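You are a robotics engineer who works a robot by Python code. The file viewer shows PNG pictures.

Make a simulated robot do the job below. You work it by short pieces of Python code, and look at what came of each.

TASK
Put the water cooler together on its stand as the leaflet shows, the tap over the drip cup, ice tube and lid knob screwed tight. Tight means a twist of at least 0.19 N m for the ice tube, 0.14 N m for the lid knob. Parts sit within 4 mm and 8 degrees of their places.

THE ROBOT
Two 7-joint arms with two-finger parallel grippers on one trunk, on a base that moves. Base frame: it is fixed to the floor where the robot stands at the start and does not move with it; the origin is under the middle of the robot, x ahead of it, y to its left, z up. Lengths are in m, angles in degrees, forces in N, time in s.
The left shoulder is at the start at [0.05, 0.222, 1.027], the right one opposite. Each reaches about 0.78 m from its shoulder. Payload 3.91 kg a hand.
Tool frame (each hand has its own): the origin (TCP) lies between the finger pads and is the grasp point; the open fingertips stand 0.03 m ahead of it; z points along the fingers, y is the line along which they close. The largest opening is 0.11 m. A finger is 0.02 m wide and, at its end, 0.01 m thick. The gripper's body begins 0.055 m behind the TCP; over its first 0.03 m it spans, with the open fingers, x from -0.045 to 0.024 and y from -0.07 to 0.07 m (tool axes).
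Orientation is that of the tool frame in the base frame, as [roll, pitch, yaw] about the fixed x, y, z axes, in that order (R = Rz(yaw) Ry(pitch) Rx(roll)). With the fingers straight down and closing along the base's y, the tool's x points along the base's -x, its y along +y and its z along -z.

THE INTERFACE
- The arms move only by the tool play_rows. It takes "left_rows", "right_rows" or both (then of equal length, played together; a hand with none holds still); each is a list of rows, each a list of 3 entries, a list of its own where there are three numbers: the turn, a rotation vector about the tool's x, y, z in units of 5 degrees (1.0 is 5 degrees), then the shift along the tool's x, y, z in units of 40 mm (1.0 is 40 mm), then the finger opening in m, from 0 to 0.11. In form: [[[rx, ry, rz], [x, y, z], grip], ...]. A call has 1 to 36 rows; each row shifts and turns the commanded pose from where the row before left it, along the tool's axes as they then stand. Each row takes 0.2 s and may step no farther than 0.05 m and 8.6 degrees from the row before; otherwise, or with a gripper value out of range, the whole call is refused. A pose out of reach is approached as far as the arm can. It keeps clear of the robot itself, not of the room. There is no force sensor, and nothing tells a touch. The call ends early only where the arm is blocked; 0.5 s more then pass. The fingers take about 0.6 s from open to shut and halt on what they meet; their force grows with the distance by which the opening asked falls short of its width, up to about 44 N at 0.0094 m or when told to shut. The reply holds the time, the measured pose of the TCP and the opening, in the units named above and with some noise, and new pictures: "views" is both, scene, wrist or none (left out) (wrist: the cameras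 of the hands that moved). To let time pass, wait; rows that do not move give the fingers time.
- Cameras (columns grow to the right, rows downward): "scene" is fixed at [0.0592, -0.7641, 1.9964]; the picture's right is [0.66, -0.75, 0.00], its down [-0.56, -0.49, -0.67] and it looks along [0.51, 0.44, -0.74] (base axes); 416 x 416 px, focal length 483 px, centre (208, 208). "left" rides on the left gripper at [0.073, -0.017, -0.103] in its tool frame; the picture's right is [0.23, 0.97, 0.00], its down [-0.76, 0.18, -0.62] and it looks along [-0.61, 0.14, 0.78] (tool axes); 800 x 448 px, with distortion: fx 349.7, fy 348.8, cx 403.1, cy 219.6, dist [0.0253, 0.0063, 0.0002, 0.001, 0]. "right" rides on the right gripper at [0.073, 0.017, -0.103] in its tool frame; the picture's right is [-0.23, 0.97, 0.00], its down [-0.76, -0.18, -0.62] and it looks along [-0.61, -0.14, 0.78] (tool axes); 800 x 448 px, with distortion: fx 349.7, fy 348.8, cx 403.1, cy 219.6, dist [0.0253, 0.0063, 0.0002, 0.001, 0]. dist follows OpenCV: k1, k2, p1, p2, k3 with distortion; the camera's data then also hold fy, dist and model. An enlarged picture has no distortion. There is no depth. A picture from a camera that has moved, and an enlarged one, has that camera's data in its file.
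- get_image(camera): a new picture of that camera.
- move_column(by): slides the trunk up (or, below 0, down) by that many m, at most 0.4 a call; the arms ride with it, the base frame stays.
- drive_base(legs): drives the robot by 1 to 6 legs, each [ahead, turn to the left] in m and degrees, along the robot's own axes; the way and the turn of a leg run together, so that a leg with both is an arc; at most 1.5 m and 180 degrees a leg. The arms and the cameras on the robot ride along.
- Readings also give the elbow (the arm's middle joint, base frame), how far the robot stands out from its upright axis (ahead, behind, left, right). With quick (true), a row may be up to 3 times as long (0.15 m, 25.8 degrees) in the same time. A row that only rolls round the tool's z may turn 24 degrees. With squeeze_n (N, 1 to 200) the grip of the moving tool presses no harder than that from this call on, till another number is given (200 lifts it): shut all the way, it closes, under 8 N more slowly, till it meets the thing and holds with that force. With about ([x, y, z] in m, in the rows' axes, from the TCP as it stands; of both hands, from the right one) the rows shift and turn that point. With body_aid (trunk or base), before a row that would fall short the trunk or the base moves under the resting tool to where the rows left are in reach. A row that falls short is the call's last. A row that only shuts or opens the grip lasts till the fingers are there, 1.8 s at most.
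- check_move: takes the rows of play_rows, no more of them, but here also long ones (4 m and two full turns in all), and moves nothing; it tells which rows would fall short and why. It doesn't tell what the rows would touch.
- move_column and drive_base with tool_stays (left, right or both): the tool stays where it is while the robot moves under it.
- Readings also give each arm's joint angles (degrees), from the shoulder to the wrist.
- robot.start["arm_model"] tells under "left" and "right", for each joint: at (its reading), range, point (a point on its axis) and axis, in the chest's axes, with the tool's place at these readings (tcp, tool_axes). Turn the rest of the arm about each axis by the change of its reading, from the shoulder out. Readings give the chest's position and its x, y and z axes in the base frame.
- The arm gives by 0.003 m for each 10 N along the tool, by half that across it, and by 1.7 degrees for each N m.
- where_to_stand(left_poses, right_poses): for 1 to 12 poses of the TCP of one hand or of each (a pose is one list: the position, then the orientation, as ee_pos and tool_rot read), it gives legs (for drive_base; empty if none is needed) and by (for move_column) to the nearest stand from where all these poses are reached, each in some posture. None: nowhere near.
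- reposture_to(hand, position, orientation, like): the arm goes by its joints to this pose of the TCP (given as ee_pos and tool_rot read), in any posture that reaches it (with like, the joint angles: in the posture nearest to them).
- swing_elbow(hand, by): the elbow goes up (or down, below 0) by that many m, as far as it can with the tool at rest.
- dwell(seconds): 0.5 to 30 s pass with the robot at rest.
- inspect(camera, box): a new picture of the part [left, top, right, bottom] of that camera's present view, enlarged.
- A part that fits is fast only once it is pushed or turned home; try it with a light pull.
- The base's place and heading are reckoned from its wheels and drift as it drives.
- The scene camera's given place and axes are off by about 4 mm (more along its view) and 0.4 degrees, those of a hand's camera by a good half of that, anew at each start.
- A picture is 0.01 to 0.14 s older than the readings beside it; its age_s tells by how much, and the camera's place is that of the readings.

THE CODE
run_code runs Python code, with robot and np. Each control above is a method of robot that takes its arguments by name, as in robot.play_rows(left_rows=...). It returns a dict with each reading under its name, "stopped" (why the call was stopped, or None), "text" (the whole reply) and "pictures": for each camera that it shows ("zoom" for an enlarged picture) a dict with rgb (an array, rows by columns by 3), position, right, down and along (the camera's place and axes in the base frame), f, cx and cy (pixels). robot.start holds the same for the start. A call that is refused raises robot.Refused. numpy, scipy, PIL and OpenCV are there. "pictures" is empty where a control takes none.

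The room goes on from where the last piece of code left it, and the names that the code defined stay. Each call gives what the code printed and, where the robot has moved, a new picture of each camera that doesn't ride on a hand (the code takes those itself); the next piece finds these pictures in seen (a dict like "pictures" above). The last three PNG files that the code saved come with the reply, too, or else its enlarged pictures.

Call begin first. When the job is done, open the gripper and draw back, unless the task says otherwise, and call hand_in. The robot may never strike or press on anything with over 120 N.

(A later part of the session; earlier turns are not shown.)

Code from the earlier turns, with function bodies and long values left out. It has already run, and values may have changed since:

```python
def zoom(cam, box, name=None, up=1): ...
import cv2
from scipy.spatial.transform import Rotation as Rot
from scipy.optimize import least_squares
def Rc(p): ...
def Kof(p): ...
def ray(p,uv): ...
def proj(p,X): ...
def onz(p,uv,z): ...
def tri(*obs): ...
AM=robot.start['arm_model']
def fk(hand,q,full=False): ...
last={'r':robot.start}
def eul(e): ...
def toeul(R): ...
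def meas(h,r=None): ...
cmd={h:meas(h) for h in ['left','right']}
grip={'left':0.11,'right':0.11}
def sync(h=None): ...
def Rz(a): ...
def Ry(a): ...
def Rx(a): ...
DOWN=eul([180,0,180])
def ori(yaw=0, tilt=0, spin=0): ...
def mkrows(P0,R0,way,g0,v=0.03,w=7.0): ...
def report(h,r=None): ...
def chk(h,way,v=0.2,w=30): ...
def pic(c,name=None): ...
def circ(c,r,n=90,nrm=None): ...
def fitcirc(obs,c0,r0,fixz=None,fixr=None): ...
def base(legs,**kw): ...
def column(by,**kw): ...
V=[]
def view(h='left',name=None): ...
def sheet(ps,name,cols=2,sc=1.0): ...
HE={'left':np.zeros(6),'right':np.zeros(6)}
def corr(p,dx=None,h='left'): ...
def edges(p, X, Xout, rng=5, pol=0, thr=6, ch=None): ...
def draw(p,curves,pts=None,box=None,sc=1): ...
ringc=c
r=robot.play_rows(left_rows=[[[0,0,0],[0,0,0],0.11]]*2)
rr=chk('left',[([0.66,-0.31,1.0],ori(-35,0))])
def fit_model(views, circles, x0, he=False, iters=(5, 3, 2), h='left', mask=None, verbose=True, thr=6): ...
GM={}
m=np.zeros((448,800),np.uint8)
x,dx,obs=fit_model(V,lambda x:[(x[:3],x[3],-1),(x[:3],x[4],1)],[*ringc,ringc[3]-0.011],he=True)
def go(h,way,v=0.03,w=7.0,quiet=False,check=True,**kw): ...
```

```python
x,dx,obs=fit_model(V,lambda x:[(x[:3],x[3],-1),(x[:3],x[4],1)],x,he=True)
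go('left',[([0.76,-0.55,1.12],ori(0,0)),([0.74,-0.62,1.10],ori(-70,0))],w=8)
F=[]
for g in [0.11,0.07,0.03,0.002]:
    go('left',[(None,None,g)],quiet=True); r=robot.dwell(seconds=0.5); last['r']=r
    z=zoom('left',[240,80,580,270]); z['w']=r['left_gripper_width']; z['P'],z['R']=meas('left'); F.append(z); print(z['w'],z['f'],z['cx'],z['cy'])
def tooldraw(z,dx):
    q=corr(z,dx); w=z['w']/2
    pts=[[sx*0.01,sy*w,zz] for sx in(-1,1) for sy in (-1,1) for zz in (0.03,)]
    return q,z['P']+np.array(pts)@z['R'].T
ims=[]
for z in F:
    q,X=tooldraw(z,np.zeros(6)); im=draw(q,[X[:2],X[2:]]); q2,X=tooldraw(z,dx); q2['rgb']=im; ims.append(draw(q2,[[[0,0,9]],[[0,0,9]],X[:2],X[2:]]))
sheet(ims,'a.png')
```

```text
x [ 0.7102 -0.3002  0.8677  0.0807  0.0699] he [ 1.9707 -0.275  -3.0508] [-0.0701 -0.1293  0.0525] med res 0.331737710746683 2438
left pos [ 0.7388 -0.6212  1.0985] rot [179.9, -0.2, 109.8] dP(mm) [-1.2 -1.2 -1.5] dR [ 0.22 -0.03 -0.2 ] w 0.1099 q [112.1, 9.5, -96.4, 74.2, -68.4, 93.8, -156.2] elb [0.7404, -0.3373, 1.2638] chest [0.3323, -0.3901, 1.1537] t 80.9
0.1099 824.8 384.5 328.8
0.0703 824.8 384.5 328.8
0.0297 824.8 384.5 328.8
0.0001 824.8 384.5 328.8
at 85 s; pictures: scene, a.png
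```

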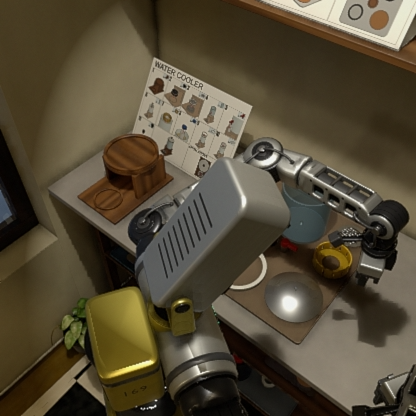

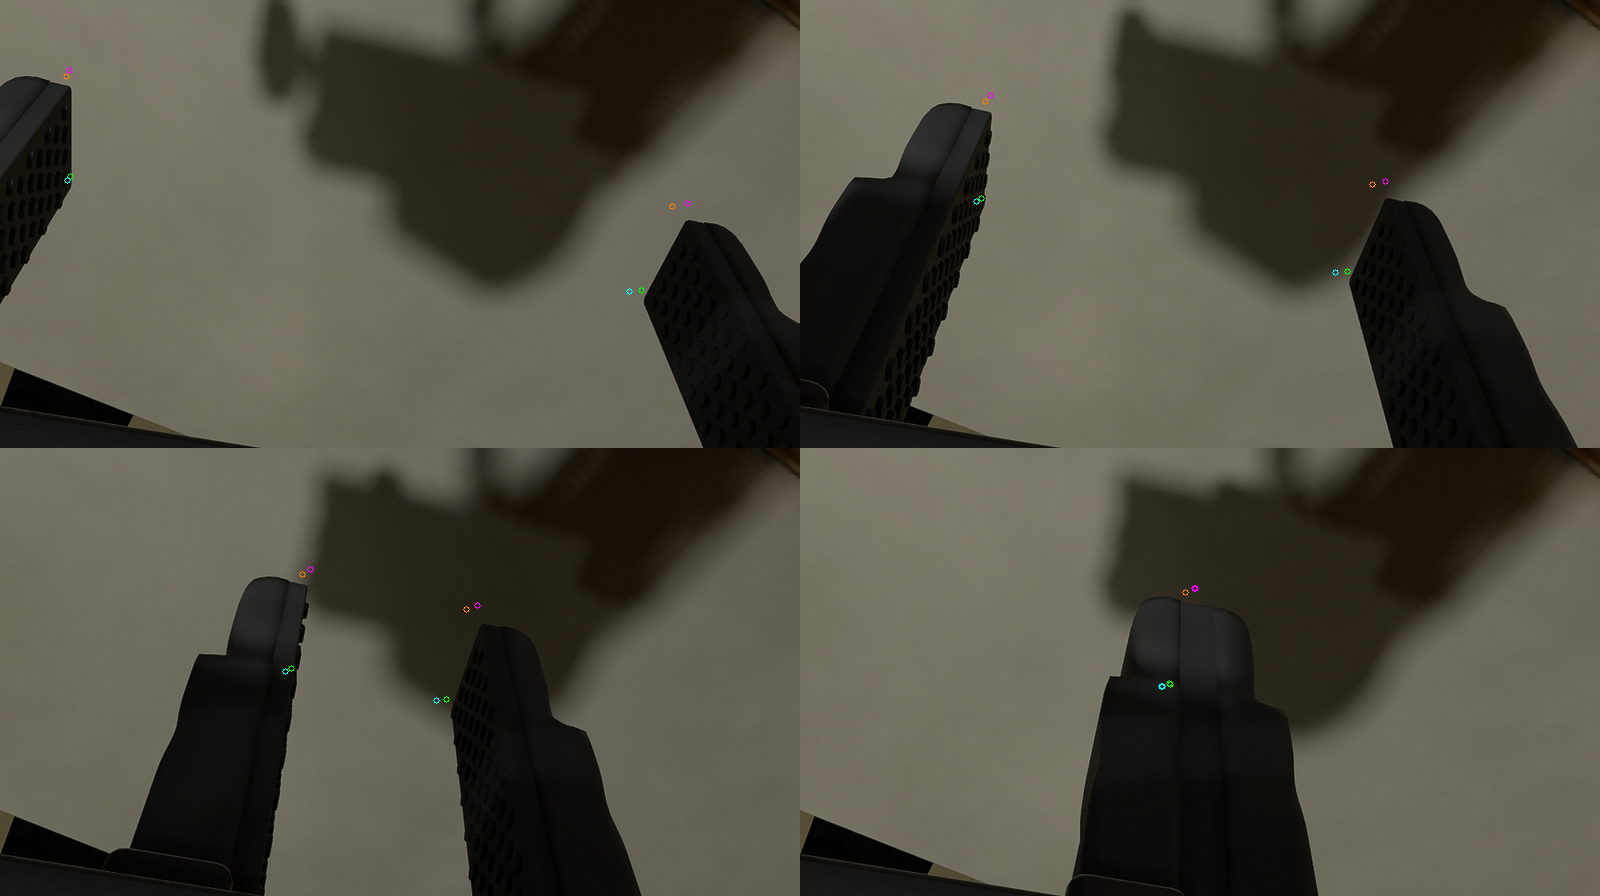

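```python
tips=[(0,1,-1,(71,87)),(0,-1,-1,(72,186)),(0,1,1,(688,220)),(0,-1,1,(644,300)),(1,1,-1,(191,113)),(1,1,1,(587,199)),(1,-1,1,(550,283)),(2,1,-1,(307,138)),(2,1,1,(482,177)),(2,-1,1,(451,263)),(3,1,1,(398,157))]
def ftip(d,hw=0.01,tz=0.03,dy=0):
    out=[]
    for k,sx,sy,uv in tips:
        z=F[k]; X=z['P']+z['R']@np.array([sx*hw,sy*(z['w']/2+dy),tz]); out+=list(proj(corr(z,d),X)-uv)
    return np.array(out)
s=least_squares(lambda t:ftip(np.r_[t,0,0,0]),np.zeros(3)); print(s.x*1000,np.round(s.fun,1))
s=least_squares(lambda t:ftip(np.r_[t[:3],0,0,0],t[3],0.03,t[4]),[0,0,0,.01,0]); print(s.x*1000,np.round(s.fun,1))
s=least_squares(lambda t:ftip(np.r_[t[:3],0,0,0],t[3],t[4],0),[0,0,0,.01,0.03]); print(s.x*1000,np.round(s.fun,1))
for nm,d in [('nom',np.zeros(6)),('fit',dx)]:
    print(nm)
    for vi,p in enumerate(V):
        o=[(corr(p,d),uv) for v_,k,uv in obs if v_==vi and k==0]
        def f(c):
            out=[]
            for v_,k,uv in obs:
                if v_!=vi: continue
                X=np.atleast_2d(onz(corr(p,d),uv,c[2])); out+=list((np.hypot(X[:,0]-c[0],X[:,1]-c[1])-x[3+k])*1000)
            return out
        s=least_squares(f,x[:3],loss='cauchy',f_scale=0.3,x_scale=1e-3); print(vi,np.round((s.x-x[:3])*1000,1),round(np.median(np.abs(s.fun)),2))
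```

```text
[-0.3831 -2.7667  0.1182] [ 0.2 -0.6 -0.4  5.6  1.3 -1.6 -0.5  3.7  1.4 -1.2  0.5 -2.7 -1.4  1.8  5.2 -0.6 -3.  -4.  -3.2  2.  -0.9 -1.4]
[-0.3012 -2.2514 -1.8818  9.5772  0.7321] [-0.2  1.2 -0.8  1.7 -0.5 -0.3  0.3  0.4 -0.9  0.2  0.3 -1.   0.5 -1.3  1.2  0.4 -1.5 -1.8 -0.2 -0.9  1.9  1. ]
[   -1.9002  2280.8785 -2860.081      9.4344 -3630.2544] [-0.7  0.8 -1.3  1.5  0.8 -0.2  1.5  0.5  0.7  0.3  0.1 -1.3  0.2 -1.4  5.   1.8 -3.3 -1.6 -1.8 -0.6 -1.3 -0. ]
nom
0 [ 1.6 -0.3 -3.5] 0.27
1 [ 2.   0.6 -2.5] 0.2
2 [-0.3  0.6 -2.8] 0.18
3 [-1.1  0.7 -2.4] 0.18
4 [-0.6  0.9 -1.6] 0.15
5 [-1.1 -0.7 -3.1] 0.17
6 [ 0.8  2.4 -2.3] 0.23
7 [ 1.2  0.1 -2.9] 0.09
8 [ 1.9 -0.2 -1.9] 0.18
9 [ 2.3 -1.1 -2.1] 0.21
10 [ 0.3 -0.6 -3.7] 0.21
11 [ 0.6  1.2 -1.7] 0.28
12 [ 2.5  3.3 -6.2] 0.18
fit
0 [ 0.1  0.6 -1.1] 0.27
1 [0.6 0.2 0.2] 0.2
2 [-0.9 -0.8  0.1] 0.18
3 [-0.5 -0.5  0.7] 0.18
4 [0.8 0.6 1.6] 0.15
5 [0.1 0.1 0.1] 0.17
6 [-0.1  0.3  0.2] 0.23
7 [-1.  -0.5 -0.5] 0.1
8 [-0.4  0.1  0.5] 0.2
9 [ 0.1 -0.5  0.3] 0.2
10 [-0.1  0.2 -0.9] 0.2
11 [ 0.6 -0.8  1. ] 0.27
12 [ 0.9  1.7 -3.4] 0.19
at 85 s; pictures: none, as the robot has not moved
```

```python
cen=[]
def fj(z):
    c=z[:3]; d=z[5:11]; out=[]; offs=z[13:].reshape(-1,3)
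    for vi,k,uv in obs:
        X=np.atleast_2d(onz(corr(V[vi],d),uv,c[2]+offs[vi,2]))
        out+=list((np.hypot(X[:,0]-c[0]-offs[vi,0],X[:,1]-c[1]-offs[vi,1])-z[3+k])*1000/0.8)
    out+=list(ftip(d,z[11],0.03,z[12])/2.0)+list(offs.ravel()/0.0008)+list(d[:3]/0.0022)+list(d[3:]/0.004)+[(z[11]-0.01)/0.0005,z[12]/0.0005]
    return np.array(out)
s=least_squares(fj,np.r_[x,dx,0.01,0,np.zeros(3*len(V))],loss='soft_l1',f_scale=1.5,x_scale=1e-3)
z=s.x; print(z[:5],z[5:8]*1000,np.degrees(z[8:11]),z[11:13]); print(np.round(z[13:].reshape(-1,3)*1000,1)); print(np.round(ftip(z[5:11],z[11],0.03,z[12]),1))
HE['left']=z[5:11].copy(); ringx=z[:5].copy()
C=[corr(p) for p in V]
print('lid stud',tri((C[0],(333,92)),(C[1],(333,26)),(C[2],(433,37)),(C[3],(512,163)),(C[4],(491,256)),(C[10],(320,160)),(C[12],(566,74))))
print('tank stud',tri((C[0],(407,264)),(C[1],(257,231)),(C[2],(192,115)),(C[3],(293,10)),(C[4],(478,13)),(C[5],(558,159))))
print('tray corners',tri((C[10],(243,28)),(C[12],(794,4)),(C[3],(597,197))),tri((C[0],(694,38)),(C[10],(657,112)),(C[8],(727,190)),(C[5],(195,103))))
print('tank rim',fitcirc([(C[3],[(130,50),(200,98),(260,112),(330,90)]),(C[4],[(420,30),(470,92),(540,110),(620,70)]),(C[5],[(760,170),(720,115),(640,118),(600,150),(700,262)]),(C[12],[(98,60),(130,160),(255,90),(210,10)])],[.96,-.35,1.03],.075))
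print('tube top',fitcirc([(C[4],[(268,122),(308,163),(348,122),(305,83)]),(C[5],[(417,157),(457,196),(495,157),(452,122)])],[.83,-.25,1.03],.025))
print('cup',fitcirc([(C[3],[(92,95),(130,61),(180,110),(140,148)]),(C[12],[(244,230),(275,207),(303,235),(275,260)])],[.96,-.17,.88],.037))
print('tap top',tri((C[5],(545,65)),(C[12],(271,200)),(C[6],(18,215))))
```

```text
[ 0.7103 -0.3006  0.864   0.081   0.0701] [-0.7273 -2.412  -0.9227] [-0.0389  0.1787 -0.0787] [0.0095 0.0005]
[[-1.   0.2 -1.1]
 [ 0.3 -0.3 -0.1]
 [-0.7 -0.8 -0.3]
 [-0.  -0.2  0.2]
 [ 0.9  1.5  0.7]
 [-0.2  1.1 -0.7]
 [ 1.   1.1  0. ]
 [-0.1 -1.  -0.4]
 [ 0.  -0.7  0.8]
 [ 0.3 -1.4  0.3]
 [-2.3 -0.  -0.1]
 [-0.4  0.1  0.4]
 [ 2.4  0.6  0. ]]
[-1.  -0.1 -1.9  0.4 -0.4  0.   0.2  0.4 -0.8 -0.6  0.  -1.   0.  -1.6  2.1 -0.  -2.3 -2.2 -1.1 -1.5  0.7  0.4]
lid stud (array([ 0.733 , -0.4768,  0.8919]), array([0.0012, 0.0007, 0.001 , 0.0012, 0.0014, 0.0023, 0.0028]))
tank stud (array([ 0.9627, -0.3466,  0.8568]), array([0.002 , 0.001 , 0.0017, 0.0007, 0.0016, 0.0025]))
tray corners (array([ 0.6317, -0.5627,  0.8672]), array([0.0024, 0.0029, 0.0014])) (array([ 0.6133, -0.1359,  0.8569]), array([0.0013, 0.0034, 0.0012, 0.0032]))
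tank rim (array([ 0.9614, -0.3458,  1.0207,  0.0738]), np.float64(0.0022747565181579573))
tube top (array([ 0.8337, -0.2452,  1.0329,  0.0249]), np.float64(0.0006314726803547398))
cup (array([ 0.9614, -0.1605,  0.8598,  0.0434]), np.float64(0.0047762708760064115))
tap top (array([ 0.9562, -0.2345,  0.8961]), array([0.0004, 0.002 , 0.0019]))
at 85 s; pictures: none, as the robot has not moved
```

```python
go('left',[(None,None,0.11),([0.80,-0.45,1.16],ori(0,0)),([0.82,-0.25,1.16],ori(30,0))],w=8)
chk('left',[([0.76,0.0,1.16],ori(60,0)),([0.66,0.10,1.12],ori(60,0)),([0.645,0.165,0.9],ori(60,0))])
chk('left',[([0.76,0.0,1.16],ori(60,0)),([0.76,0.165,1.16],ori(60,0)),([0.76,0.165,1.21],ori(60,0)),([0.76,0.165,1.34],ori(60,0))],v=0.05)
```

```text
left pos [ 0.8172 -0.2538  1.1597] rot [179.8, 0.0, -150.2] dP(mm) [-2.8 -3.8 -0.3] dR [ 0.17  0.1  -0.2 ] w 0.1095 q [138.6, 71.7, -109.2, 105.4, -67.9, 112.4, -85.0] elb [0.6915, -0.0217, 1.2345] chest [0.332, -0.3906, 1.1561] t 89.5
left hand would fall short: row 1, 2, 3, 4, 5 (row 1: joint 1, 6 at its end (1 is at the shoulder); short by 0.069 m and 8.0 degrees; another posture of the arm reaches the last pose; with body_aid the robot looks for a place from which the rows are in reach)
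left hand would fall short: row 2, 3, 4, 5, 6, 7, 8, 9, 10, 11, 12, 13, 14 (row 2: joint 1, 6 at its end (1 is at the shoulder); short by 0.026 m and 3.0 degrees; the last pose is in reach with the trunk moved by 0.05 m; with body_aid the robot looks for a place from which the rows are in reach)
at 89 s; pictures: scene
```

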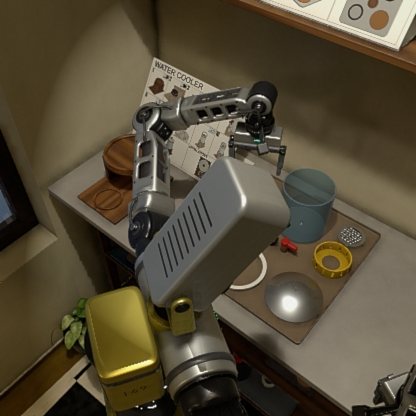

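```python
def zaxes(hand):
    m=AM[hand]; R=np.eye(3); ax=[]
    for i in range(7):
        a=np.array(m['axis'][i]); a/=np.linalg.norm(a); ax.append(R@a)
        R=R@Rot.from_rotvec(a*np.radians(-m['at'][i])).as_matrix()
    return np.round(np.array(ax))
ZA={h:zaxes(h) for h in AM}; print(ZA)
LIM=np.array(AM['left']['range'])
def ik_all(hand,P,R,bx,by,hd,cz,step=5):
    Rb=Rz(hd); Pc=Rb.T@(np.array(P)-[bx,by,cz]); Rt=Rb.T@R
    Sh=np.array([0.05,0.2222 if hand=='left' else -0.2222,0]); W=Pc-0.19*Rt[:,2]; d=np.linalg.norm(W-Sh)
    u=np.array([0.02,0,-0.2976]); f=np.array([-0.02,0,-0.288]); A=ZA[hand]
    qs=np.arange(0,160,0.25); Ws=u+Rot.from_rotvec(np.radians(qs)[:,None]*A[3]).apply(f); ds=np.linalg.norm(Ws,axis=1)
    k0=np.argmax(ds)
    if d>ds[k0] or d<ds[-1]: return np.zeros((0,12))
    q4=np.interp(-d,-ds[k0:],qs[k0:]); R4=Rot.from_rotvec(np.radians(q4)*A[3]).as_matrix(); w0=u+R4@f
    n=(W-Sh)/d; R0=Rot.align_vectors([n],[w0/np.linalg.norm(w0)])[0].as_matrix(); out=[]
    up=np.array([0,0,1.])-n*n[2]; up/=np.linalg.norm(up); lf=np.cross(up,n)
    for a in np.arange(0,360,step):
        R3=Rot.from_rotvec(n*np.radians(a)).as_matrix()@R0; E=R3@u; sw=np.degrees(np.arctan2(E@lf,E@up))
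        e=Rot.from_matrix(R3).as_euler('YXZ',degrees=True)
        Rw=(R3@R4).T@Rt@DOWN.T; ew=Rot.from_matrix(Rw).as_euler('ZYZ',degrees=True)
        for ee in (e,np.array([e[0]+180,180-e[1],e[2]+180])):
            for w_ in (ew,np.array([ew[0]+180,-ew[1],ew[2]+180])):
                q=np.array([ee[0]*A[0][1],ee[1]*A[1][0],ee[2]*A[2][2],q4,w_[0]*A[4][2],w_[1]*A[5][1],w_[2]*A[6][2]])
                mid=LIM.mean(1); q=(q-mid+180)%360-180+mid
                mg=np.minimum(q-LIM[:,0],LIM[:,1]-q)
                out.append(np.r_[q,mg[[0,1,2,3,4,5]].min(),sw,Rb@(Sh+E)+[bx,by,cz]])
    return np.array(out)
P,R=meas('left'); o=ik_all('left',P,R,0.332,-0.3906,-29.9,1.156,2); q=np.array(last['r']['left_joint angles']); print(o[np.argmin(np.abs(o[:,:7]-q).sum(1))],q)
def best(hand,P,R,st,fam):
    o=ik_all(hand,P,R,*st)
    if len(o)==0: return None
    o=o[(o[:,1]<90)==(fam==1)]
    return o[np.argmax(o[:,7])] if len(o) else None
T={'cup':[0.961,-0.16,0.885],'grate':[1.03,-0.483,0.885],'tank':[0.89,-0.346,1.02],'tankup':[0.89,-0.346,1.18],'lid':[0.733,-0.477,0.91],'cap':[.66,-.18,.88],'drip':[0.645,0.175,0.9],'rim':[0.72,0.175,1.15],'knob':[0.765,0.175,1.2],'tubeup':[0.765,0.175,1.33]}
for st in [(0.335,-0.39,-30),(0.335,-0.39,-15),(0.335,-0.39,0),(0.335,-0.39,-45)]:
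    print(st)
    for n,P in T.items():
        s=n.ljust(7)
        for fam in (1,2):
            bs=[(best('left',P,ori(0,0),(*st,cz),fam),cz) for cz in (1.0,1.08,1.16,1.24)]
            s+=' | '+' '.join(('%4.0f'%b[7] if b is not None else '   -') for b,cz in bs)
        print(s)
```

```text
{'left': array([[ 0., -1.,  0.],
       [ 1.,  0.,  0.],
       [ 0., -0.,  1.],
       [-0., -1., -0.],
       [ 0., -0.,  1.],
       [ 0., -1., -0.],
       [ 0., -0.,  1.]]), 'right': array([[ 0., -1.,  0.],
       [-1.,  0.,  0.],
       [ 0.,  0., -1.],
       [ 0., -1.,  0.],
       [ 0., -0., -1.],
       [-0., -1., -0.],
       [ 0., -0., -1.]])}
[ 140.3655   71.7242 -111.2773  105.8145  -67.5455  111.7367  -84.8098    3.2633   95.8933    0.6903   -0.0211    1.2369] [ 138.6   71.7 -109.2  105.4  -67.9  112.4  -85. ]
(0.335, -0.39, -30)
cup     |   28   31   40   49 |   31   26   13   -4
grate   |    -    -    -    - |    -    -    -    -
tank    |   17   23   28   36 |   14   19   17   12
tankup  |    3   11   17   23 |   -6    6   14   19
lid     |   33   30   31   37 |    4    1   -4  -10
cap     |   -6   -9   -5    5 |   -6   -9   -5    5
drip    |   37   43   51   41 |   13   17   24   35
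rim     |    3   16   27   36 |    5    9   13   15
knob    |    -    6   20   30 |    -    8   14   19
tubeup  |    -    -    -   12 |    -    -    -   11
(0.335, -0.39, -15)
cup     |   26   34   39   46 |    7    3   -5  -16
grate   |    -    -    -    - |    -    -    -    -
tank    |   21   26   32   36 |   -6   -2   -2   -5
tankup  |    -   10   21   26 |    -  -15   -6   -2
lid     |   36   38   39   39 |  -15  -15  -17  -22
cap     |    2    0    4   13 |    2    0    4    4
drip    |   40   47   42   36 |   21   24   27   37
rim     |    6   21   31   40 |    5   14   21   27
knob    |    -    7   24   33 |    -    7   18   26
tubeup  |    -    -    -   16 |    -    -    -   12
(0.335, -0.39, 0)
cup     |   22   28   20    - |  -20  -19  -25    -
grate   |    -    -    -    - |    -    -    -    -
tank    |   15   25   29   31 |  -36  -28  -25  -25
tankup  |    -    -   15   25 |    -    -  -36  -28
lid     |   21   22   22   21 |  -35  -34  -34  -37
cap     |   14   12   15   23 |   14   12    7   -5
drip    |   35   35   34   40 |   31   39   47   55
rim     |    -   21   31   34 |    -   13   23   30
knob    |    -    -   20   31 |    -    -   14   23
tubeup  |    -    -    -    7 |    -    -    -    5
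(0.335, -0.39, -45)
cup     |   40   41   41   39 |   32   39   47   54
grate   |   25   32   39   33 |    4   -0   -9  -24
tank    |   15   15   18   30 |   20   28   35   35
tankup  |   10   14   15   15 |    1   11   20   28
lid     |   20   16   17   23 |   20   16   11    0
cap     |   -9  -12   -8    3 |   -9  -12   -8    3
drip    |   23   34   42   50 |   10   22   26   20
rim     |    -    1   14   25 |    -    8   12   17
knob    |    -    -    7   18 |    -    -   14   17
tubeup  |    -    -    -   -9 |    -    -    -   11
at 89 s; pictures: none, as the robot has not moved
```

```python
st=(0.335,-0.39,-45,1.2)
for n in ['cup','grate','drip']:
    o=ik_all('left',T[n],ori(0,0),*st,step=15); o=o[o[:,7]>5]; o=o[np.argsort(o[:,8])]
    print(n); print(np.round(o,2))
sync('right')
try:
    go('right',[([0.52,-0.85,1.2],ori(0,45)),([0.56,-0.85,1.25],ori(20,95))],w=8)
    ps=pic('right','a.png')
except RuntimeError as e: print(e)
```

```text
.54  -65.11    0.81   -0.37    1.21]
 [  93.83   22.46  117.46   83.37   82.37   61.81  121.96   29.54  -65.11    0.81   -0.37    1.21]
 [ 103.08   27.55  124.9    83.37 -110.32  -52.    -55.13   22.1   -50.11    0.81   -0.34    1.25]
 [ 103.08   27.55  124.9    83.37   69.68   52.    124.87   22.1   -50.11    0.81   -0.34    1.25]
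 [ 112.02   33.64  131.71   83.37 -125.78  -43.06  -48.69   15.29  -35.11    0.81   -0.3     1.28]
 [ 112.02   33.64  131.71   83.37   54.22   43.06  131.31   15.29  -35.11    0.81   -0.3     1.28]
 [ -59.26  139.44  -42.2    83.37   34.32   35.97  142.69    6.74  -20.11    0.81   -0.26    1.3 ]
 [ -59.26  139.44  -42.2    83.37 -145.68  -35.97  -37.31    6.74  -20.11    0.81   -0.26    1.3 ]
 [ 120.74   40.56  137.8    83.37   34.32   35.97  142.69    9.2   -20.11    0.81   -0.26    1.3 ]
 [ 120.74   40.56  137.8    83.37 -145.68  -35.97  -37.31    9.2   -20.11    0.81   -0.26    1.3 ]
 [ -50.52  131.87  -36.96   83.37    9.28   32.18  159.49   15.13   -5.11    0.8    -0.22    1.31]
 [ -41.38  123.81  -32.84   83.37  -17.71   32.93  178.29   23.19    9.89    0.79   -0.17    1.31]
 [ -30.96  115.43  -30.57   83.37  138.77  -37.95   13.5    25.23   24.89    0.77   -0.13    1.29]
 [ -30.96  115.43  -30.57   83.37  -41.23   37.95 -166.5    31.57   24.89    0.77   -0.13    1.29]
 [ -16.78  107.01  -32.46   83.37  120.46  -45.76   23.17   39.99   39.89    0.76   -0.09    1.27]
 [ -16.78  107.01  -32.46   83.37  -59.54   45.76 -156.83   39.99   39.89    0.76   -0.09    1.27]
 [  11.44   99.34  -48.66   83.37  106.05  -55.06   28.34   47.66   54.89    0.74   -0.06    1.24]
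 [  11.44   99.34  -48.66   83.37  -73.95   55.06 -151.66   47.66   54.89    0.74   -0.06    1.24]
 [  83.79   97.   -109.1    83.37   93.95  -65.02   30.37   37.9    69.89    0.73   -0.04    1.2 ]
 [  83.79   97.   -109.1    83.37  -86.05   65.02 -149.63   37.9    69.89    0.73   -0.04    1.2 ]
 [ -50.08   76.72   36.72   83.37   82.95  -75.13   30.08   15.92   84.89    0.71   -0.04    1.15]
 [ -50.08   76.72   36.72   83.37  -97.05   75.13 -149.92   15.92   84.89    0.71   -0.04    1.15]
 [ -31.86   68.46   30.64   83.37 -107.76   85.   -152.13   30.     99.89    0.7    -0.04    1.11]
 [ -31.86   68.46   30.64   83.37   72.24  -85.     27.87   30.     99.89    0.7    -0.04    1.11]
 [ -20.21   60.02   31.49   83.37 -118.83   94.3  -156.12   20.7   114.89    0.69   -0.06    1.06]
 [ -20.21   60.02   31.49   83.37   61.17  -94.3    23.88   20.7   114.89    0.69   -0.06    1.06]
 [ -10.64   51.79   34.9    83.37 -130.78  102.61 -161.95   12.39  129.89    0.69   -0.09    1.02]
 [ -10.64   51.79   34.9    83.37   49.22 -102.61   18.05   12.39  129.89    0.69   -0.09    1.02]
 [  -1.78   43.97   39.68   83.37 -144.02  109.46 -169.69    5.54  144.89    0.69   -0.12    0.99]
 [  -1.78   43.97   39.68   83.37   35.98 -109.46   10.31    5.54  144.89    0.69   -0.12    0.99]]
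grate
[[  55.93   13.48   24.85   42.29  -13.41  -98.03   18.14   16.97 -166.37    0.76   -0.39    1.05]
 [  58.77    8.95   38.34   42.29  -28.02  -96.09   12.97   18.91 -151.37    0.75   -0.41    1.06]
 [  58.77    8.95   38.34   42.29  151.98   96.09 -167.03   12.02 -151.37    0.75   -0.41    1.06]
 [  62.56    5.2    51.9    42.29  -42.34  -92.93    8.47   22.07 -136.37    0.75   -0.43    1.08]
 [  62.56    5.2    51.9    42.29  137.66   92.93 -171.53   22.07 -136.37    0.75   -0.43    1.08]
 [  67.11    2.45   65.63   42.29  -56.36  -88.77    4.9    25.45 -121.37    0.74   -0.44    1.09]
 [  67.11    2.45   65.63   42.29  123.64   88.77 -175.1    25.45 -121.37    0.74   -0.44    1.09]
 [  72.18    0.85   79.52   42.29  -70.17  -83.87    2.43   23.85 -106.37    0.75   -0.45    1.11]
 [  72.18    0.85   79.52   42.29  109.83   83.87 -177.57   23.85 -106.37    0.75   -0.45    1.11]
 [  77.48    0.53   93.49   42.29  -83.94  -78.53    1.19   23.53  -91.37    0.75   -0.46    1.13]
 [  77.48    0.53   93.49   42.29   96.06   78.53 -178.81   23.53  -91.37    0.75   -0.46    1.13]
 [  82.71    1.49  107.43   42.29  -97.93  -73.04    1.28   24.49  -76.37    0.75   -0.46    1.16]
 [  82.71    1.49  107.43   42.29   82.07   73.04 -178.72   24.49  -76.37    0.75   -0.46    1.16]
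 [  87.55    3.68  121.24   42.29 -112.41  -67.75    2.8    25.76  -61.37    0.76   -0.45    1.18]
 [  87.55    3.68  121.24   42.29   67.59   67.75 -177.2    25.76  -61.37    0.76   -0.45    1.18]
 [  91.75    6.96  134.88   42.29 -127.64  -63.      5.82   12.12  -46.37    0.77   -0.44    1.19]
 [  91.75    6.96  134.88   42.29   52.36   63.   -174.18   12.12  -46.37    0.77   -0.44    1.19]
 [  92.98   36.01 -139.44   42.29  130.51  -62.22   39.75    7.56   43.63    0.82   -0.33    1.2 ]
 [  92.98   36.01 -139.44   42.29  -49.49   62.22 -140.25    7.56   43.63    0.82   -0.33    1.2 ]
 [  87.9    39.49 -122.29   42.29  115.13  -66.83   43.04   24.71   58.63    0.82   -0.31    1.18]
 [  87.9    39.49 -122.29   42.29  -64.87   66.83 -136.96   24.71   58.63    0.82   -0.31    1.18]
 [  81.47   41.59 -104.08   42.29  100.53  -72.05   44.83   40.29   73.63    0.82   -0.3     1.16]
 [  81.47   41.59 -104.08   42.29  -79.47   72.05 -135.17   40.29   73.63    0.82   -0.3     1.16]
 [  74.37   42.02  -85.31   42.29   86.47  -77.53   45.18   37.47   88.63    0.82   -0.3     1.14]
 [  74.37   42.02  -85.31   42.29  -93.53   77.53 -134.82   37.47   88.63    0.82   -0.3     1.14]
 [  67.5    40.73  -66.73   42.29   72.68  -82.92   44.17   32.08  103.63    0.81   -0.3     1.12]
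 [  67.5    40.73  -66.73   42.29 -107.32   82.92 -135.83   32.08  103.63    0.81   -0.3     1.12]
 [  61.68   37.91  -49.01   42.29   58.89  -87.92   41.92   27.08  118.63    0.8    -0.3     1.1 ]
 [  61.68   37.91  -49.01   42.29 -121.11   87.92 -138.08   27.08  118.63    0.8    -0.3     1.1 ]
 [  57.41   33.88  -32.46   42.29   44.92  -92.24   38.54   22.76  133.63    0.8    -0.31    1.08]
 [  57.41   33.88  -32.46   42.29 -135.08   92.24 -141.46   22.76  133.63    0.8    -0.31    1.08]
 [  54.8    29.06  -17.07   42.29   30.66  -95.6    34.19   19.4   148.63    0.79   -0.33    1.06]
 [  54.8    29.06  -17.07   42.29 -149.34   95.6  -145.81   14.66  148.63    0.79   -0.33    1.06]
 [  53.79   23.82   -2.58   42.29   16.1   -97.78   29.12   17.22  163.63    0.78   -0.35    1.06]
 [  54.22   18.53   11.29   42.29    1.35  -98.61   23.65   16.39  178.63    0.77   -0.37    1.05]]
drip
[[  47.58   76.38  141.75   80.92   97.59   78.65   62.65    5.25  -88.1     0.76   -0.08    1.15]
 [  47.58   76.38  141.75   80.92  -82.41  -78.65 -117.35    5.25  -88.1     0.76   -0.08    1.15]
 [  90.49   82.47  111.02   80.92  -93.63  -68.79 -117.7    35.98  -73.1     0.75   -0.07    1.19]
 [  90.49   82.47  111.02   80.92   86.37   68.79   62.3    35.98  -73.1     0.75   -0.07    1.19]
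 [ -19.82   99.1  -126.54   80.92   74.25   59.07   64.15   20.46  -58.1     0.74   -0.06    1.23]
 [ -19.82   99.1  -126.54   80.92 -105.75  -59.07 -115.85   20.46  -58.1     0.74   -0.06    1.23]
 [ 160.18   80.9    53.46   80.92   74.25   59.07   64.15    9.82  -58.1     0.74   -0.06    1.23]
 [ 160.18   80.9    53.46   80.92 -105.75  -59.07 -115.85    9.82  -58.1     0.74   -0.06    1.23]
 [  55.69  137.39 -137.1    80.92  -27.37   37.95  123.      9.61   16.9     0.55    0.01    1.31]
 [  55.69  137.39 -137.1    80.92  152.63  -37.95  -57.      9.61   16.9     0.55    0.01    1.31]
 [ -57.76   17.85   95.68   80.92 -123.2    99.39  139.39    8.24  121.9     0.44   -0.02    1.05]
 [ -57.76   17.85   95.68   80.92   56.8   -99.39  -40.61    8.24  121.9     0.44   -0.02    1.05]
 [ -47.82   19.49  104.05   80.92 -135.99  107.    132.93    8.    136.9     0.46   -0.04    1.02]
 [ -47.82   19.49  104.05   80.92   44.01 -107.    -47.07    8.    136.9     0.46   -0.04    1.02]]
right pos [ 0.5611 -0.8499  1.2515] rot [0.0, 85.2, 19.8] dP(mm) [1.1 0.1 1.5] dR [-0.07  0.19 -0.2 ] w 0.11 q [12.4, 67.9, 21.1, 117.8, 124.5, -41.8, -30.1] elb [0.1657, -0.8719, 1.0545] chest [0.3328, -0.3907, 1.1521] t 92.7
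at 93 s; pictures: scene, a.png
```

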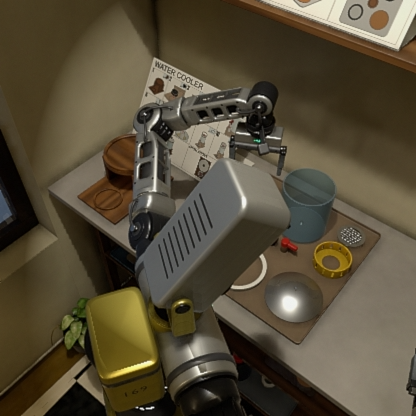

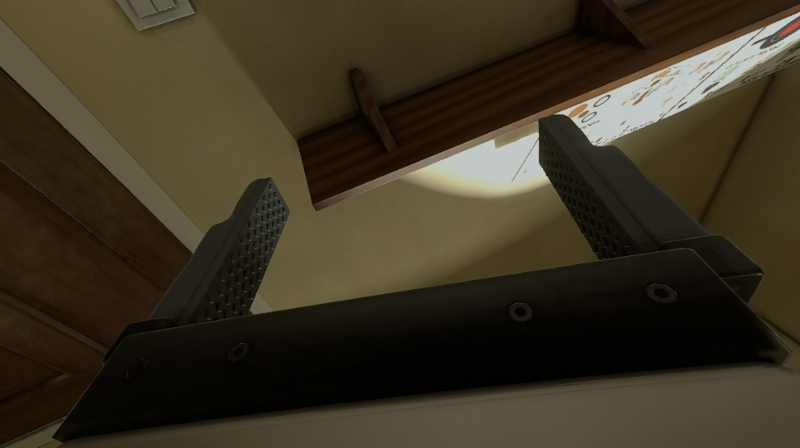

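```python
for z in [1.44,1.46,1.48,1.5]:
    print(z,'front',onz(ps,(313,205),z),onz(ps,(780,15),z),'back',onz(ps,(298,140),z),onz(ps,(575,33),z))
for uv in [(355,68),(590,0)]:
    v=ray(ps,uv); print(ps['position']+v*(1.15-ps['position'][0])/v[0])
print(onz(ps,(390,152),1.46),onz(ps,(645,45),1.46))
go('right',[([0.50,-0.85,1.2],ori(0,45)),([0.46,-0.83,1.16],ori(-30,5))],w=8)
```

```text
1.44 front [ 0.8582 -0.9138  1.44  ] [ 0.8379 -0.1924  1.44  ] back [ 1.059  -0.9073  1.44  ] [ 1.0422 -0.3609  1.44  ]
1.46 front [ 0.8874 -0.9174  1.46  ] [ 0.8655 -0.1423  1.46  ] back [ 1.1031 -0.9104  1.46  ] [ 1.0851 -0.3234  1.46  ]
1.48 front [ 0.9165 -0.921   1.48  ] [ 0.8932 -0.0922  1.48  ] back [ 1.1472 -0.9135  1.48  ] [ 1.128  -0.2858  1.48  ]
1.5 front [ 0.9457 -0.9245  1.5   ] [ 0.9209 -0.0422  1.5   ] back [ 1.1914 -0.9166  1.5   ] [ 1.1709 -0.2483  1.5   ]
[ 1.15   -0.7585  1.3911]
[ 1.15   -0.2378  1.4355]
[ 0.9399 -0.7792  1.46  ] [ 0.9405 -0.306   1.46  ]
right pos [ 0.4601 -0.8311  1.162 ] rot [-179.7, 5.1, 149.7] dP(mm) [ 0.1 -1.1  2. ] dR [-0.31  0.06 -0.33] w 0.11 q [-8.7, 115.0, 36.8, 116.9, 121.2, -96.7, 40.3] elb [0.1666, -0.8571, 1.2864] chest [0.332, -0.3914, 1.1552] t 95.9
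at 96 s; pictures: scene
```

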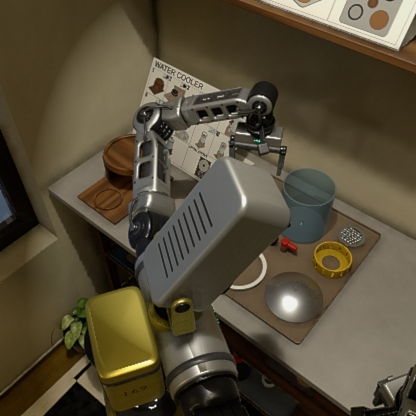

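```python
T.update({'handle':[0.857,-0.355,0.9],'tube':[0.834,-0.245,1.02],'tubelift':[0.80,-0.15,1.3],'basket':[0.86,-0.47,0.89],'ring':[0.78,-0.32,0.88],'tap':[0.655,0.175,1.06],'mid':[0.75,0.0,1.2]})
def ranges(n,st,R=None,mg=3):
    o=ik_all('left',T[n] if isinstance(n,str) else n,ori(0,0) if R is None else R,*st,step=5)
    if len(o)==0: return 'unreach'
    o=o[(o[:,7]>mg)&(o[:,5]>0)]
    s=''
    for nm,m in [('1a',(o[:,0]>60)&(o[:,2]<0)),('1b',(o[:,0]>50)&(o[:,2]>0)),('2',(o[:,0]<50)&(o[:,1]>90))]:
        sw=o[m,8]; s+=(' %s[%4.0f,%4.0f]'%(nm,sw.min(),sw.max()) if len(sw) else ' %s[    -    ]'%nm)
    return s
for hd in (-15,-25):
    print(hd)
    for n in T: print(n.ljust(9),' || '.join(ranges(n,(0.335,-0.39,hd,cz)) for cz in (1.16,1.24)))
```

```text
-15
cup        1a[  48, 118] 1b[-162, -37] 2[    -    ] ||  1a[  42, 102] 1b[-153, -38] 2[    -    ]
grate     unreach || unreach
tank       1a[  42, 117] 1b[    -    ] 2[    -    ] ||  1a[  42, 127] 1b[    -    ] 2[    -    ]
tankup     1a[  37,  92] 1b[    -    ] 2[    -    ] ||  1a[  42, 102] 1b[    -    ] 2[    -    ]
lid        1a[  28, 118] 1b[    -    ] 2[    -    ] ||  1a[  36, 111] 1b[    -    ] 2[    -    ]
cap        1a[  78,  83] 1b[    -    ] 2[  28,  73] ||  1a[  66,  76] 1b[    -    ] 2[  26,  31]
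drip       1a[  60, 130] 1b[-130,   0] 2[ -45,  50] ||  1a[  53, 138] 1b[-122,   8] 2[ -32,  43]
rim        1a[    -    ] 1b[ -96,  -1] 2[  24,  94] ||  1a[  92, 107] 1b[-108,   2] 2[   7,  77]
knob       1a[    -    ] 1b[ -86,  14] 2[  14,  89] ||  1a[    -    ] 1b[ -99,  11] 2[   6, 101]
tubeup    unreach ||  1a[    -    ] 1b[ -71,  19] 2[   9,  69]
handle     1a[  43, 113] 1b[    -    ] 2[    -    ] ||  1a[  44, 104] 1b[    -    ] 2[    -    ]
tube       1a[  58, 108] 1b[    -    ] 2[  48,  73] ||  1a[  57, 107] 1b[    -    ] 2[  42,  62]
tubelift   1a[  67,  67] 1b[ -58, -23] 2[  57,  67] ||  1a[  72,  87] 1b[ -43, -23] 2[  47,  87]
basket     1a[  36, 131] 1b[    -    ] 2[    -    ] ||  1a[  38, 118] 1b[    -    ] 2[    -    ]
ring       1a[  48, 103] 1b[    -    ] 2[    -    ] ||  1a[  48,  93] 1b[    -    ] 2[    -    ]
tap        1a[  83, 108] 1b[-107,  -7] 2[  23,  68] ||  1a[  72, 117] 1b[-118,  -3] 2[ -13,  57]
mid        1a[    -    ] 1b[ -91, -11] 2[  49,  89] ||  1a[    -    ] 1b[ -98,  -3] 2[  42,  97]
-25
cup        1a[  57,  97] 1b[-148, -33] 2[  17,  42] ||  1a[  49,  84] 1b[-136, -41] 2[    -    ]
grate     unreach || unreach
tank       1a[  52, 112] 1b[    -    ] 2[  47,  67] ||  1a[  52, 112] 1b[    -    ] 2[  47,  52]
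tankup     1a[  53,  93] 1b[ -37, -37] 2[  63,  88] ||  1a[  53, 103] 1b[    -    ] 2[  53,  78]
lid        1a[  39, 114] 1b[    -    ] 2[    -    ] ||  1a[  41, 106] 1b[    -    ] 2[    -    ]
cap        1a[    -    ] 1b[    -    ] 2[    -    ] ||  1a[    -    ] 1b[ -59, -59] 2[  11,  61]
drip       1a[  54, 129] 1b[-121, -16] 2[ -51,  39] ||  1a[  40, 110] 1b[-115, -10] 2[ -40,  30]
rim        1a[  96,  96] 1b[ -94, -14] 2[ -84,  76] ||  1a[  79, 109] 1b[-106, -11] 2[ -71,  64]
knob       1a[    -    ] 1b[ -89,  -9] 2[ -89,  86] ||  1a[  98, 103] 1b[-102,  -7] 2[ -77,  78]
tubeup    unreach ||  1a[    -    ] 1b[ -74,  -9] 2[ -74,  71]
handle     1a[  53, 103] 1b[    -    ] 2[  48,  48] ||  1a[  48,  98] 1b[    -    ] 2[    -    ]
tube       1a[  75, 105] 1b[ -40, -35] 2[  35,  85] ||  1a[  68,  93] 1b[ -42, -37] 2[  33,  73]
tubelift   1a[    -    ] 1b[ -67, -22] 2[  58,  68] ||  1a[    -    ] 1b[ -87, -22] 2[  53,  88]
basket     1a[  40, 120] 1b[    -    ] 2[    -    ] ||  1a[  41, 106] 1b[    -    ] 2[    -    ]
ring       1a[  58,  93] 1b[    -    ] 2[  43,  53] ||  1a[  57,  87] 1b[    -    ] 2[    -    ]
tap        1a[  75, 105] 1b[-105, -15] 2[ -70,  55] ||  1a[  63, 118] 1b[-117, -17] 2[ -62,  48]
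mid        1a[    -    ] 1b[ -92, -17] 2[  58,  88] ||  1a[  90, 100] 1b[-100, -10] 2[  50,  75]
at 96 s; pictures: none, as the robot has not moved
```

```python
def ranges2(n,st,R=None,mg=3):
    o=ik_all('left',T[n] if isinstance(n,str) else n,ori(0,0) if R is None else R,*st,step=5)
    if len(o)==0: return '   unreach      '
    o=o[(o[:,7]>mg)&(o[:,5]>0)&(o[:,0]<60)&(o[:,1]>85)&(o[:,2]<30)]
    return '[%4.0f,%4.0f] m%3.0f'%(o[:,8].min(),o[:,8].max(),o[:,7].max()) if len(o) else '       -        '
for hd in (-40,-50,-60):
    print(hd)
    for n in T: print(n.ljust(9),' || '.join(ranges2(n,(0.335,-0.39,hd,cz)) for cz in (1.0,1.08,1.16,1.23)))
```

```text
-40
cup       [  14,  94] m 33 || [   1,  86] m 41 || [  -9,  71] m 49 || [  -2,  73] m 50
grate            -         ||        -         ||        -         ||        -        
tank      [  45,  70] m 19 || [  39,  69] m 27 || [  32,  72] m 33 || [  30,  65] m 28
tankup           -         || [  50,  65] m 10 || [  45,  70] m 19 || [  39,  69] m 27
lid              -         ||        -         ||        -         ||        -        
cap              -         ||        -         ||        -         ||        -        
drip      [ -87, -12] m 19 || [ -75,  10] m 28 || [ -64,  31] m 33 || [ -57,  23] m 39
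rim              -         || [ -58,  82] m 11 || [ -98, -13] m 16 || [ -85,  10] m 23
knob         unreach       || [ -11,  14] m  3 || [ -74,  86] m 15 || [ -96,  74] m 20
tubeup       unreach       ||    unreach       ||    unreach       || [ -51,  59] m 11
handle    [  35,  70] m 31 || [  33,  68] m 31 || [  26,  61] m 23 || [  23,  48] m 10
tube      [  53,  93] m 18 || [  45, 100] m 26 || [  31,  86] m 23 || [  22,  77] m 22
tubelift         -         ||        -         || [  71,  71] m  4 || [  66,  86] m 10
basket    [  48,  48] m  5 || [  42,  47] m  6 || [  41,  41] m  3 ||        -        
ring      [  37,  92] m 13 || [  29,  94] m 12 || [  25,  85] m 15 || [  17,  57] m 12
tap       [ -49, -34] m  7 || [ -97, -27] m 12 || [ -87, -12] m 20 || [ -73,  12] m 28
mid              -         ||        -         ||        -         ||        -        
-50
cup       [   8,  83] m 30 || [ -11,  69] m 34 || [ -37,  63] m 40 || [ -22,  53] m 47
grate     [  34,  49] m 12 || [  28,  43] m  7 ||        -         ||        -        
tank      [  45,  90] m 19 || [  38, 103] m 27 || [  29,  89] m 32 || [  21,  81] m 31
tankup           -         || [  50,  80] m 11 || [  45,  90] m 19 || [  38,  98] m 26
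lid       [  45,  55] m 15 || [  39,  59] m 12 || [  38,  53] m 13 || [  37,  47] m  6
cap              -         ||        -         ||        -         ||        -        
drip      [ -14, -14] m  5 || [ -86,  -1] m  6 || [   6,  11] m  5 || [ -71, -71] m 19
rim          unreach       || [ -23,  -3] m  7 || [ -30,  -5] m  8 || [-105,   0] m 11
knob         unreach       ||    unreach       || [ -27,  88] m 12 || [ -36,  24] m 13
tubeup       unreach       ||    unreach       ||    unreach       ||    unreach      
handle    [  39,  94] m 27 || [  30,  85] m 24 || [  15,  75] m 26 || [  11,  76] m 31
tube      [  64,  94] m 14 || [  55,  80] m 20 || [  39,  74] m 18 || [  17,  67] m 18
tubelift         -         ||        -         ||        -         || [  87,  87] m  3
basket    [  40,  65] m 26 || [  33,  63] m 25 || [  31,  56] m 17 || [  24,  34] m  5
ring      [  42,  82] m  8 || [  30,  75] m  6 || [  13,  68] m  9 || [   8,  63] m 16
tap              -         || [ -20, -20] m  3 || [-103,  -8] m  5 || [ -89,   1] m 14
mid              -         ||        -         || [ -87, -72] m  9 || [ -81, -66] m  8
-60
cup       [   1,  71] m 17 || [ -55,  60] m 20 || [ -47,  53] m 27 || [ -34,  41] m 37
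grate     [  14,  69] m 29 || [   7,  62] m 23 || [  -1,  49] m  9 ||        -        
tank      [  55,  90] m 17 || [  46,  86] m 24 || [  31,  76] m 27 || [  16,  71] m 27
tankup           -         || [  61,  81] m  9 || [  55,  90] m 17 || [  47,  87] m 23
lid       [  45,  85] m  8 || [  37,  82] m  4 || [  29,  74] m  6 || [  26,  61] m 11
cap              -         ||        -         ||        -         || [ -48,  22] m  4
drip             -         ||        -         ||        -         ||        -        
rim          unreach       || [   9,  24] m  4 ||        -         ||        -        
knob         unreach       ||    unreach       ||    unreach       || [  -2,  18] m  7
tubeup       unreach       ||    unreach       ||    unreach       ||    unreach      
handle    [  42,  82] m 22 || [  26,  71] m 19 || [   9,  69] m 21 || [  -7,  63] m 26
tube             -         ||        -         || [  65,  65] m  3 || [  26,  61] m  9
tubelift         -         ||        -         ||        -         ||        -        
basket    [  33, 103] m 29 || [  25,  95] m 27 || [  16,  86] m 29 || [  12,  62] m 17
ring      [  62,  72] m  4 ||        -         || [   5,  60] m  5 || [ -18,  52] m 13
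tap              -         ||        -         ||        -         ||        -        
mid              -         ||        -         ||        -         || [ -95, -45] m  8
at 96 s; pictures: none, as the robot has not moved
```

```python
def ranges1(n,st,R=None,mg=2):
    o=ik_all('left',T[n] if isinstance(n,str) else n,ori(0,0) if R is None else R,*st,step=4)
    if len(o)==0: return '   unreach      '
    o=o[(o[:,7]>mg)&(o[:,5]>0)&(o[:,0]>50)&(o[:,1]<88)&(o[:,2]<0)]
    return '[%4.0f,%4.0f] m%3.0f'%(o[:,8].min(),o[:,8].max(),o[:,7].max()) if len(o) else '       -        '
T['mid']=[0.82,0.0,1.2]; T['tubelift']=[0.85,-0.05,1.2]
for b in [(0.39,-0.40,0),(0.39,-0.38,5),(0.41,-0.38,12)]:
    print(b)
    for n in T: print(n.ljust(9),' || '.join(ranges1(n,(*b,cz)) for cz in (1.08,1.16,1.235)))
ims=[]
for k in (2,6,11):
    ims.append(C[k]['rgb'][:,400:])
sheet(ims,'a.png',3,1.5)
```

```text
(0.39, -0.4, 0)
cup       [  43, 139] m 35 || [  43, 163] m 40 || [  39, 151] m 45
grate        unreach       ||    unreach       ||    unreach      
tank      [  25, 105] m 30 || [  29, 117] m 35 || [  30, 130] m 37
tankup    [  23,  71] m 12 || [  25,  93] m 23 || [  25, 105] m 30
lid       [  14, 118] m 25 || [  26, 130] m 25 || [  34, 126] m 25
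cap              -         || [  64,  96] m  4 || [  60,  88] m 12
drip             -         ||        -         ||        -        
rim              -         ||        -         ||        -        
knob             -         || [  87,  91] m  4 || [  92, 104] m  7
tubeup       unreach       ||    unreach       ||        -        
handle    [  30, 122] m 38 || [  32, 136] m 40 || [  38, 130] m 39
tube      [  38, 102] m 30 || [  39, 111] m 35 || [  44, 120] m 38
tubelift  [  58,  70] m  6 || [  59,  91] m 14 || [  63, 103] m 21
basket    [  23, 131] m 21 || [  30, 158] m 20 || [  36, 144] m 18
ring      [  32, 116] m 34 || [  38, 122] m 37 || [  40, 112] m 41
tap              -         ||        -         ||        -        
mid       [  64,  72] m  5 || [  69,  89] m 11 || [  73, 101] m 17
(0.39, -0.38, 5)
cup       [  39, 147] m 34 || [  40, 160] m 39 || [  40, 160] m 37
grate        unreach       ||    unreach       ||    unreach      
tank      [  21, 109] m 25 || [  26, 122] m 28 || [  27, 139] m 29
tankup    [  21,  45] m  4 || [  18,  94] m 20 || [  21, 109] m 25
lid       [  26, 118] m 15 || [  38, 134] m 15 || [  51, 131] m 15
cap       [  50, 114] m  5 || [  52, 104] m  8 || [  54,  98] m 16
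drip             -         ||        -         ||        -        
rim       [  85,  85] m  2 || [  90,  98] m  6 || [  93, 109] m 11
knob             -         || [  75,  91] m  8 || [  80, 104] m 13
tubeup       unreach       ||    unreach       || [  73,  73] m  3
handle    [  22, 122] m 31 || [  29, 141] m 31 || [  35, 135] m 29
tube      [  29, 105] m 32 || [  30, 114] m 35 || [  35, 123] m 38
tubelift  [  49,  69] m  9 || [  49,  89] m 16 || [  53, 101] m 24
basket    [  46, 134] m  9 || [  56, 140] m  8 || [  76, 132] m  4
ring      [  23, 119] m 39 || [  30, 130] m 39 || [  37, 121] m 41
tap              -         ||        -         ||        -        
mid       [  55,  71] m  7 || [  59,  91] m 14 || [  59,  99] m 20
(0.41, -0.38, 12)
cup       [  36, 156] m 33 || [  37, 161] m 33 || [  38, 158] m 28
grate        unreach       ||    unreach       ||    unreach      
tank      [  14, 110] m 19 || [  18, 122] m 21 || [  24, 140] m 21
tankup       unreach       || [  15,  95] m 13 || [  14, 110] m 18
lid       [  46, 118] m  8 || [  59, 135] m  8 || [  71, 127] m  8
cap       [  40, 112] m  6 || [  47, 111] m 10 || [  54, 102] m 17
drip             -         ||        -         || [  68,  72] m 49
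rim       [  76,  84] m  5 || [  80,  96] m 12 || [  79, 107] m 17
knob             -         || [  66,  90] m 10 || [  71, 103] m 17
tubeup       unreach       ||    unreach       || [  64,  72] m  4
handle    [  18, 126] m 23 || [  25, 145] m 23 || [  32, 136] m 21
tube      [  20, 104] m 33 || [  25, 113] m 36 || [  31, 123] m 38
tubelift  [  40,  68] m  9 || [  44,  92] m 19 || [  44, 100] m 24
basket           -         ||        -         ||        -        
ring      [  14, 118] m 35 || [  26, 130] m 35 || [  33, 121] m 34
tap       [  98,  98] m  4 || [  99, 103] m 10 ||        -        
mid       [  49,  69] m  9 || [  49,  89] m 17 || [  53, 101] m 23
at 96 s; pictures: a.png
```

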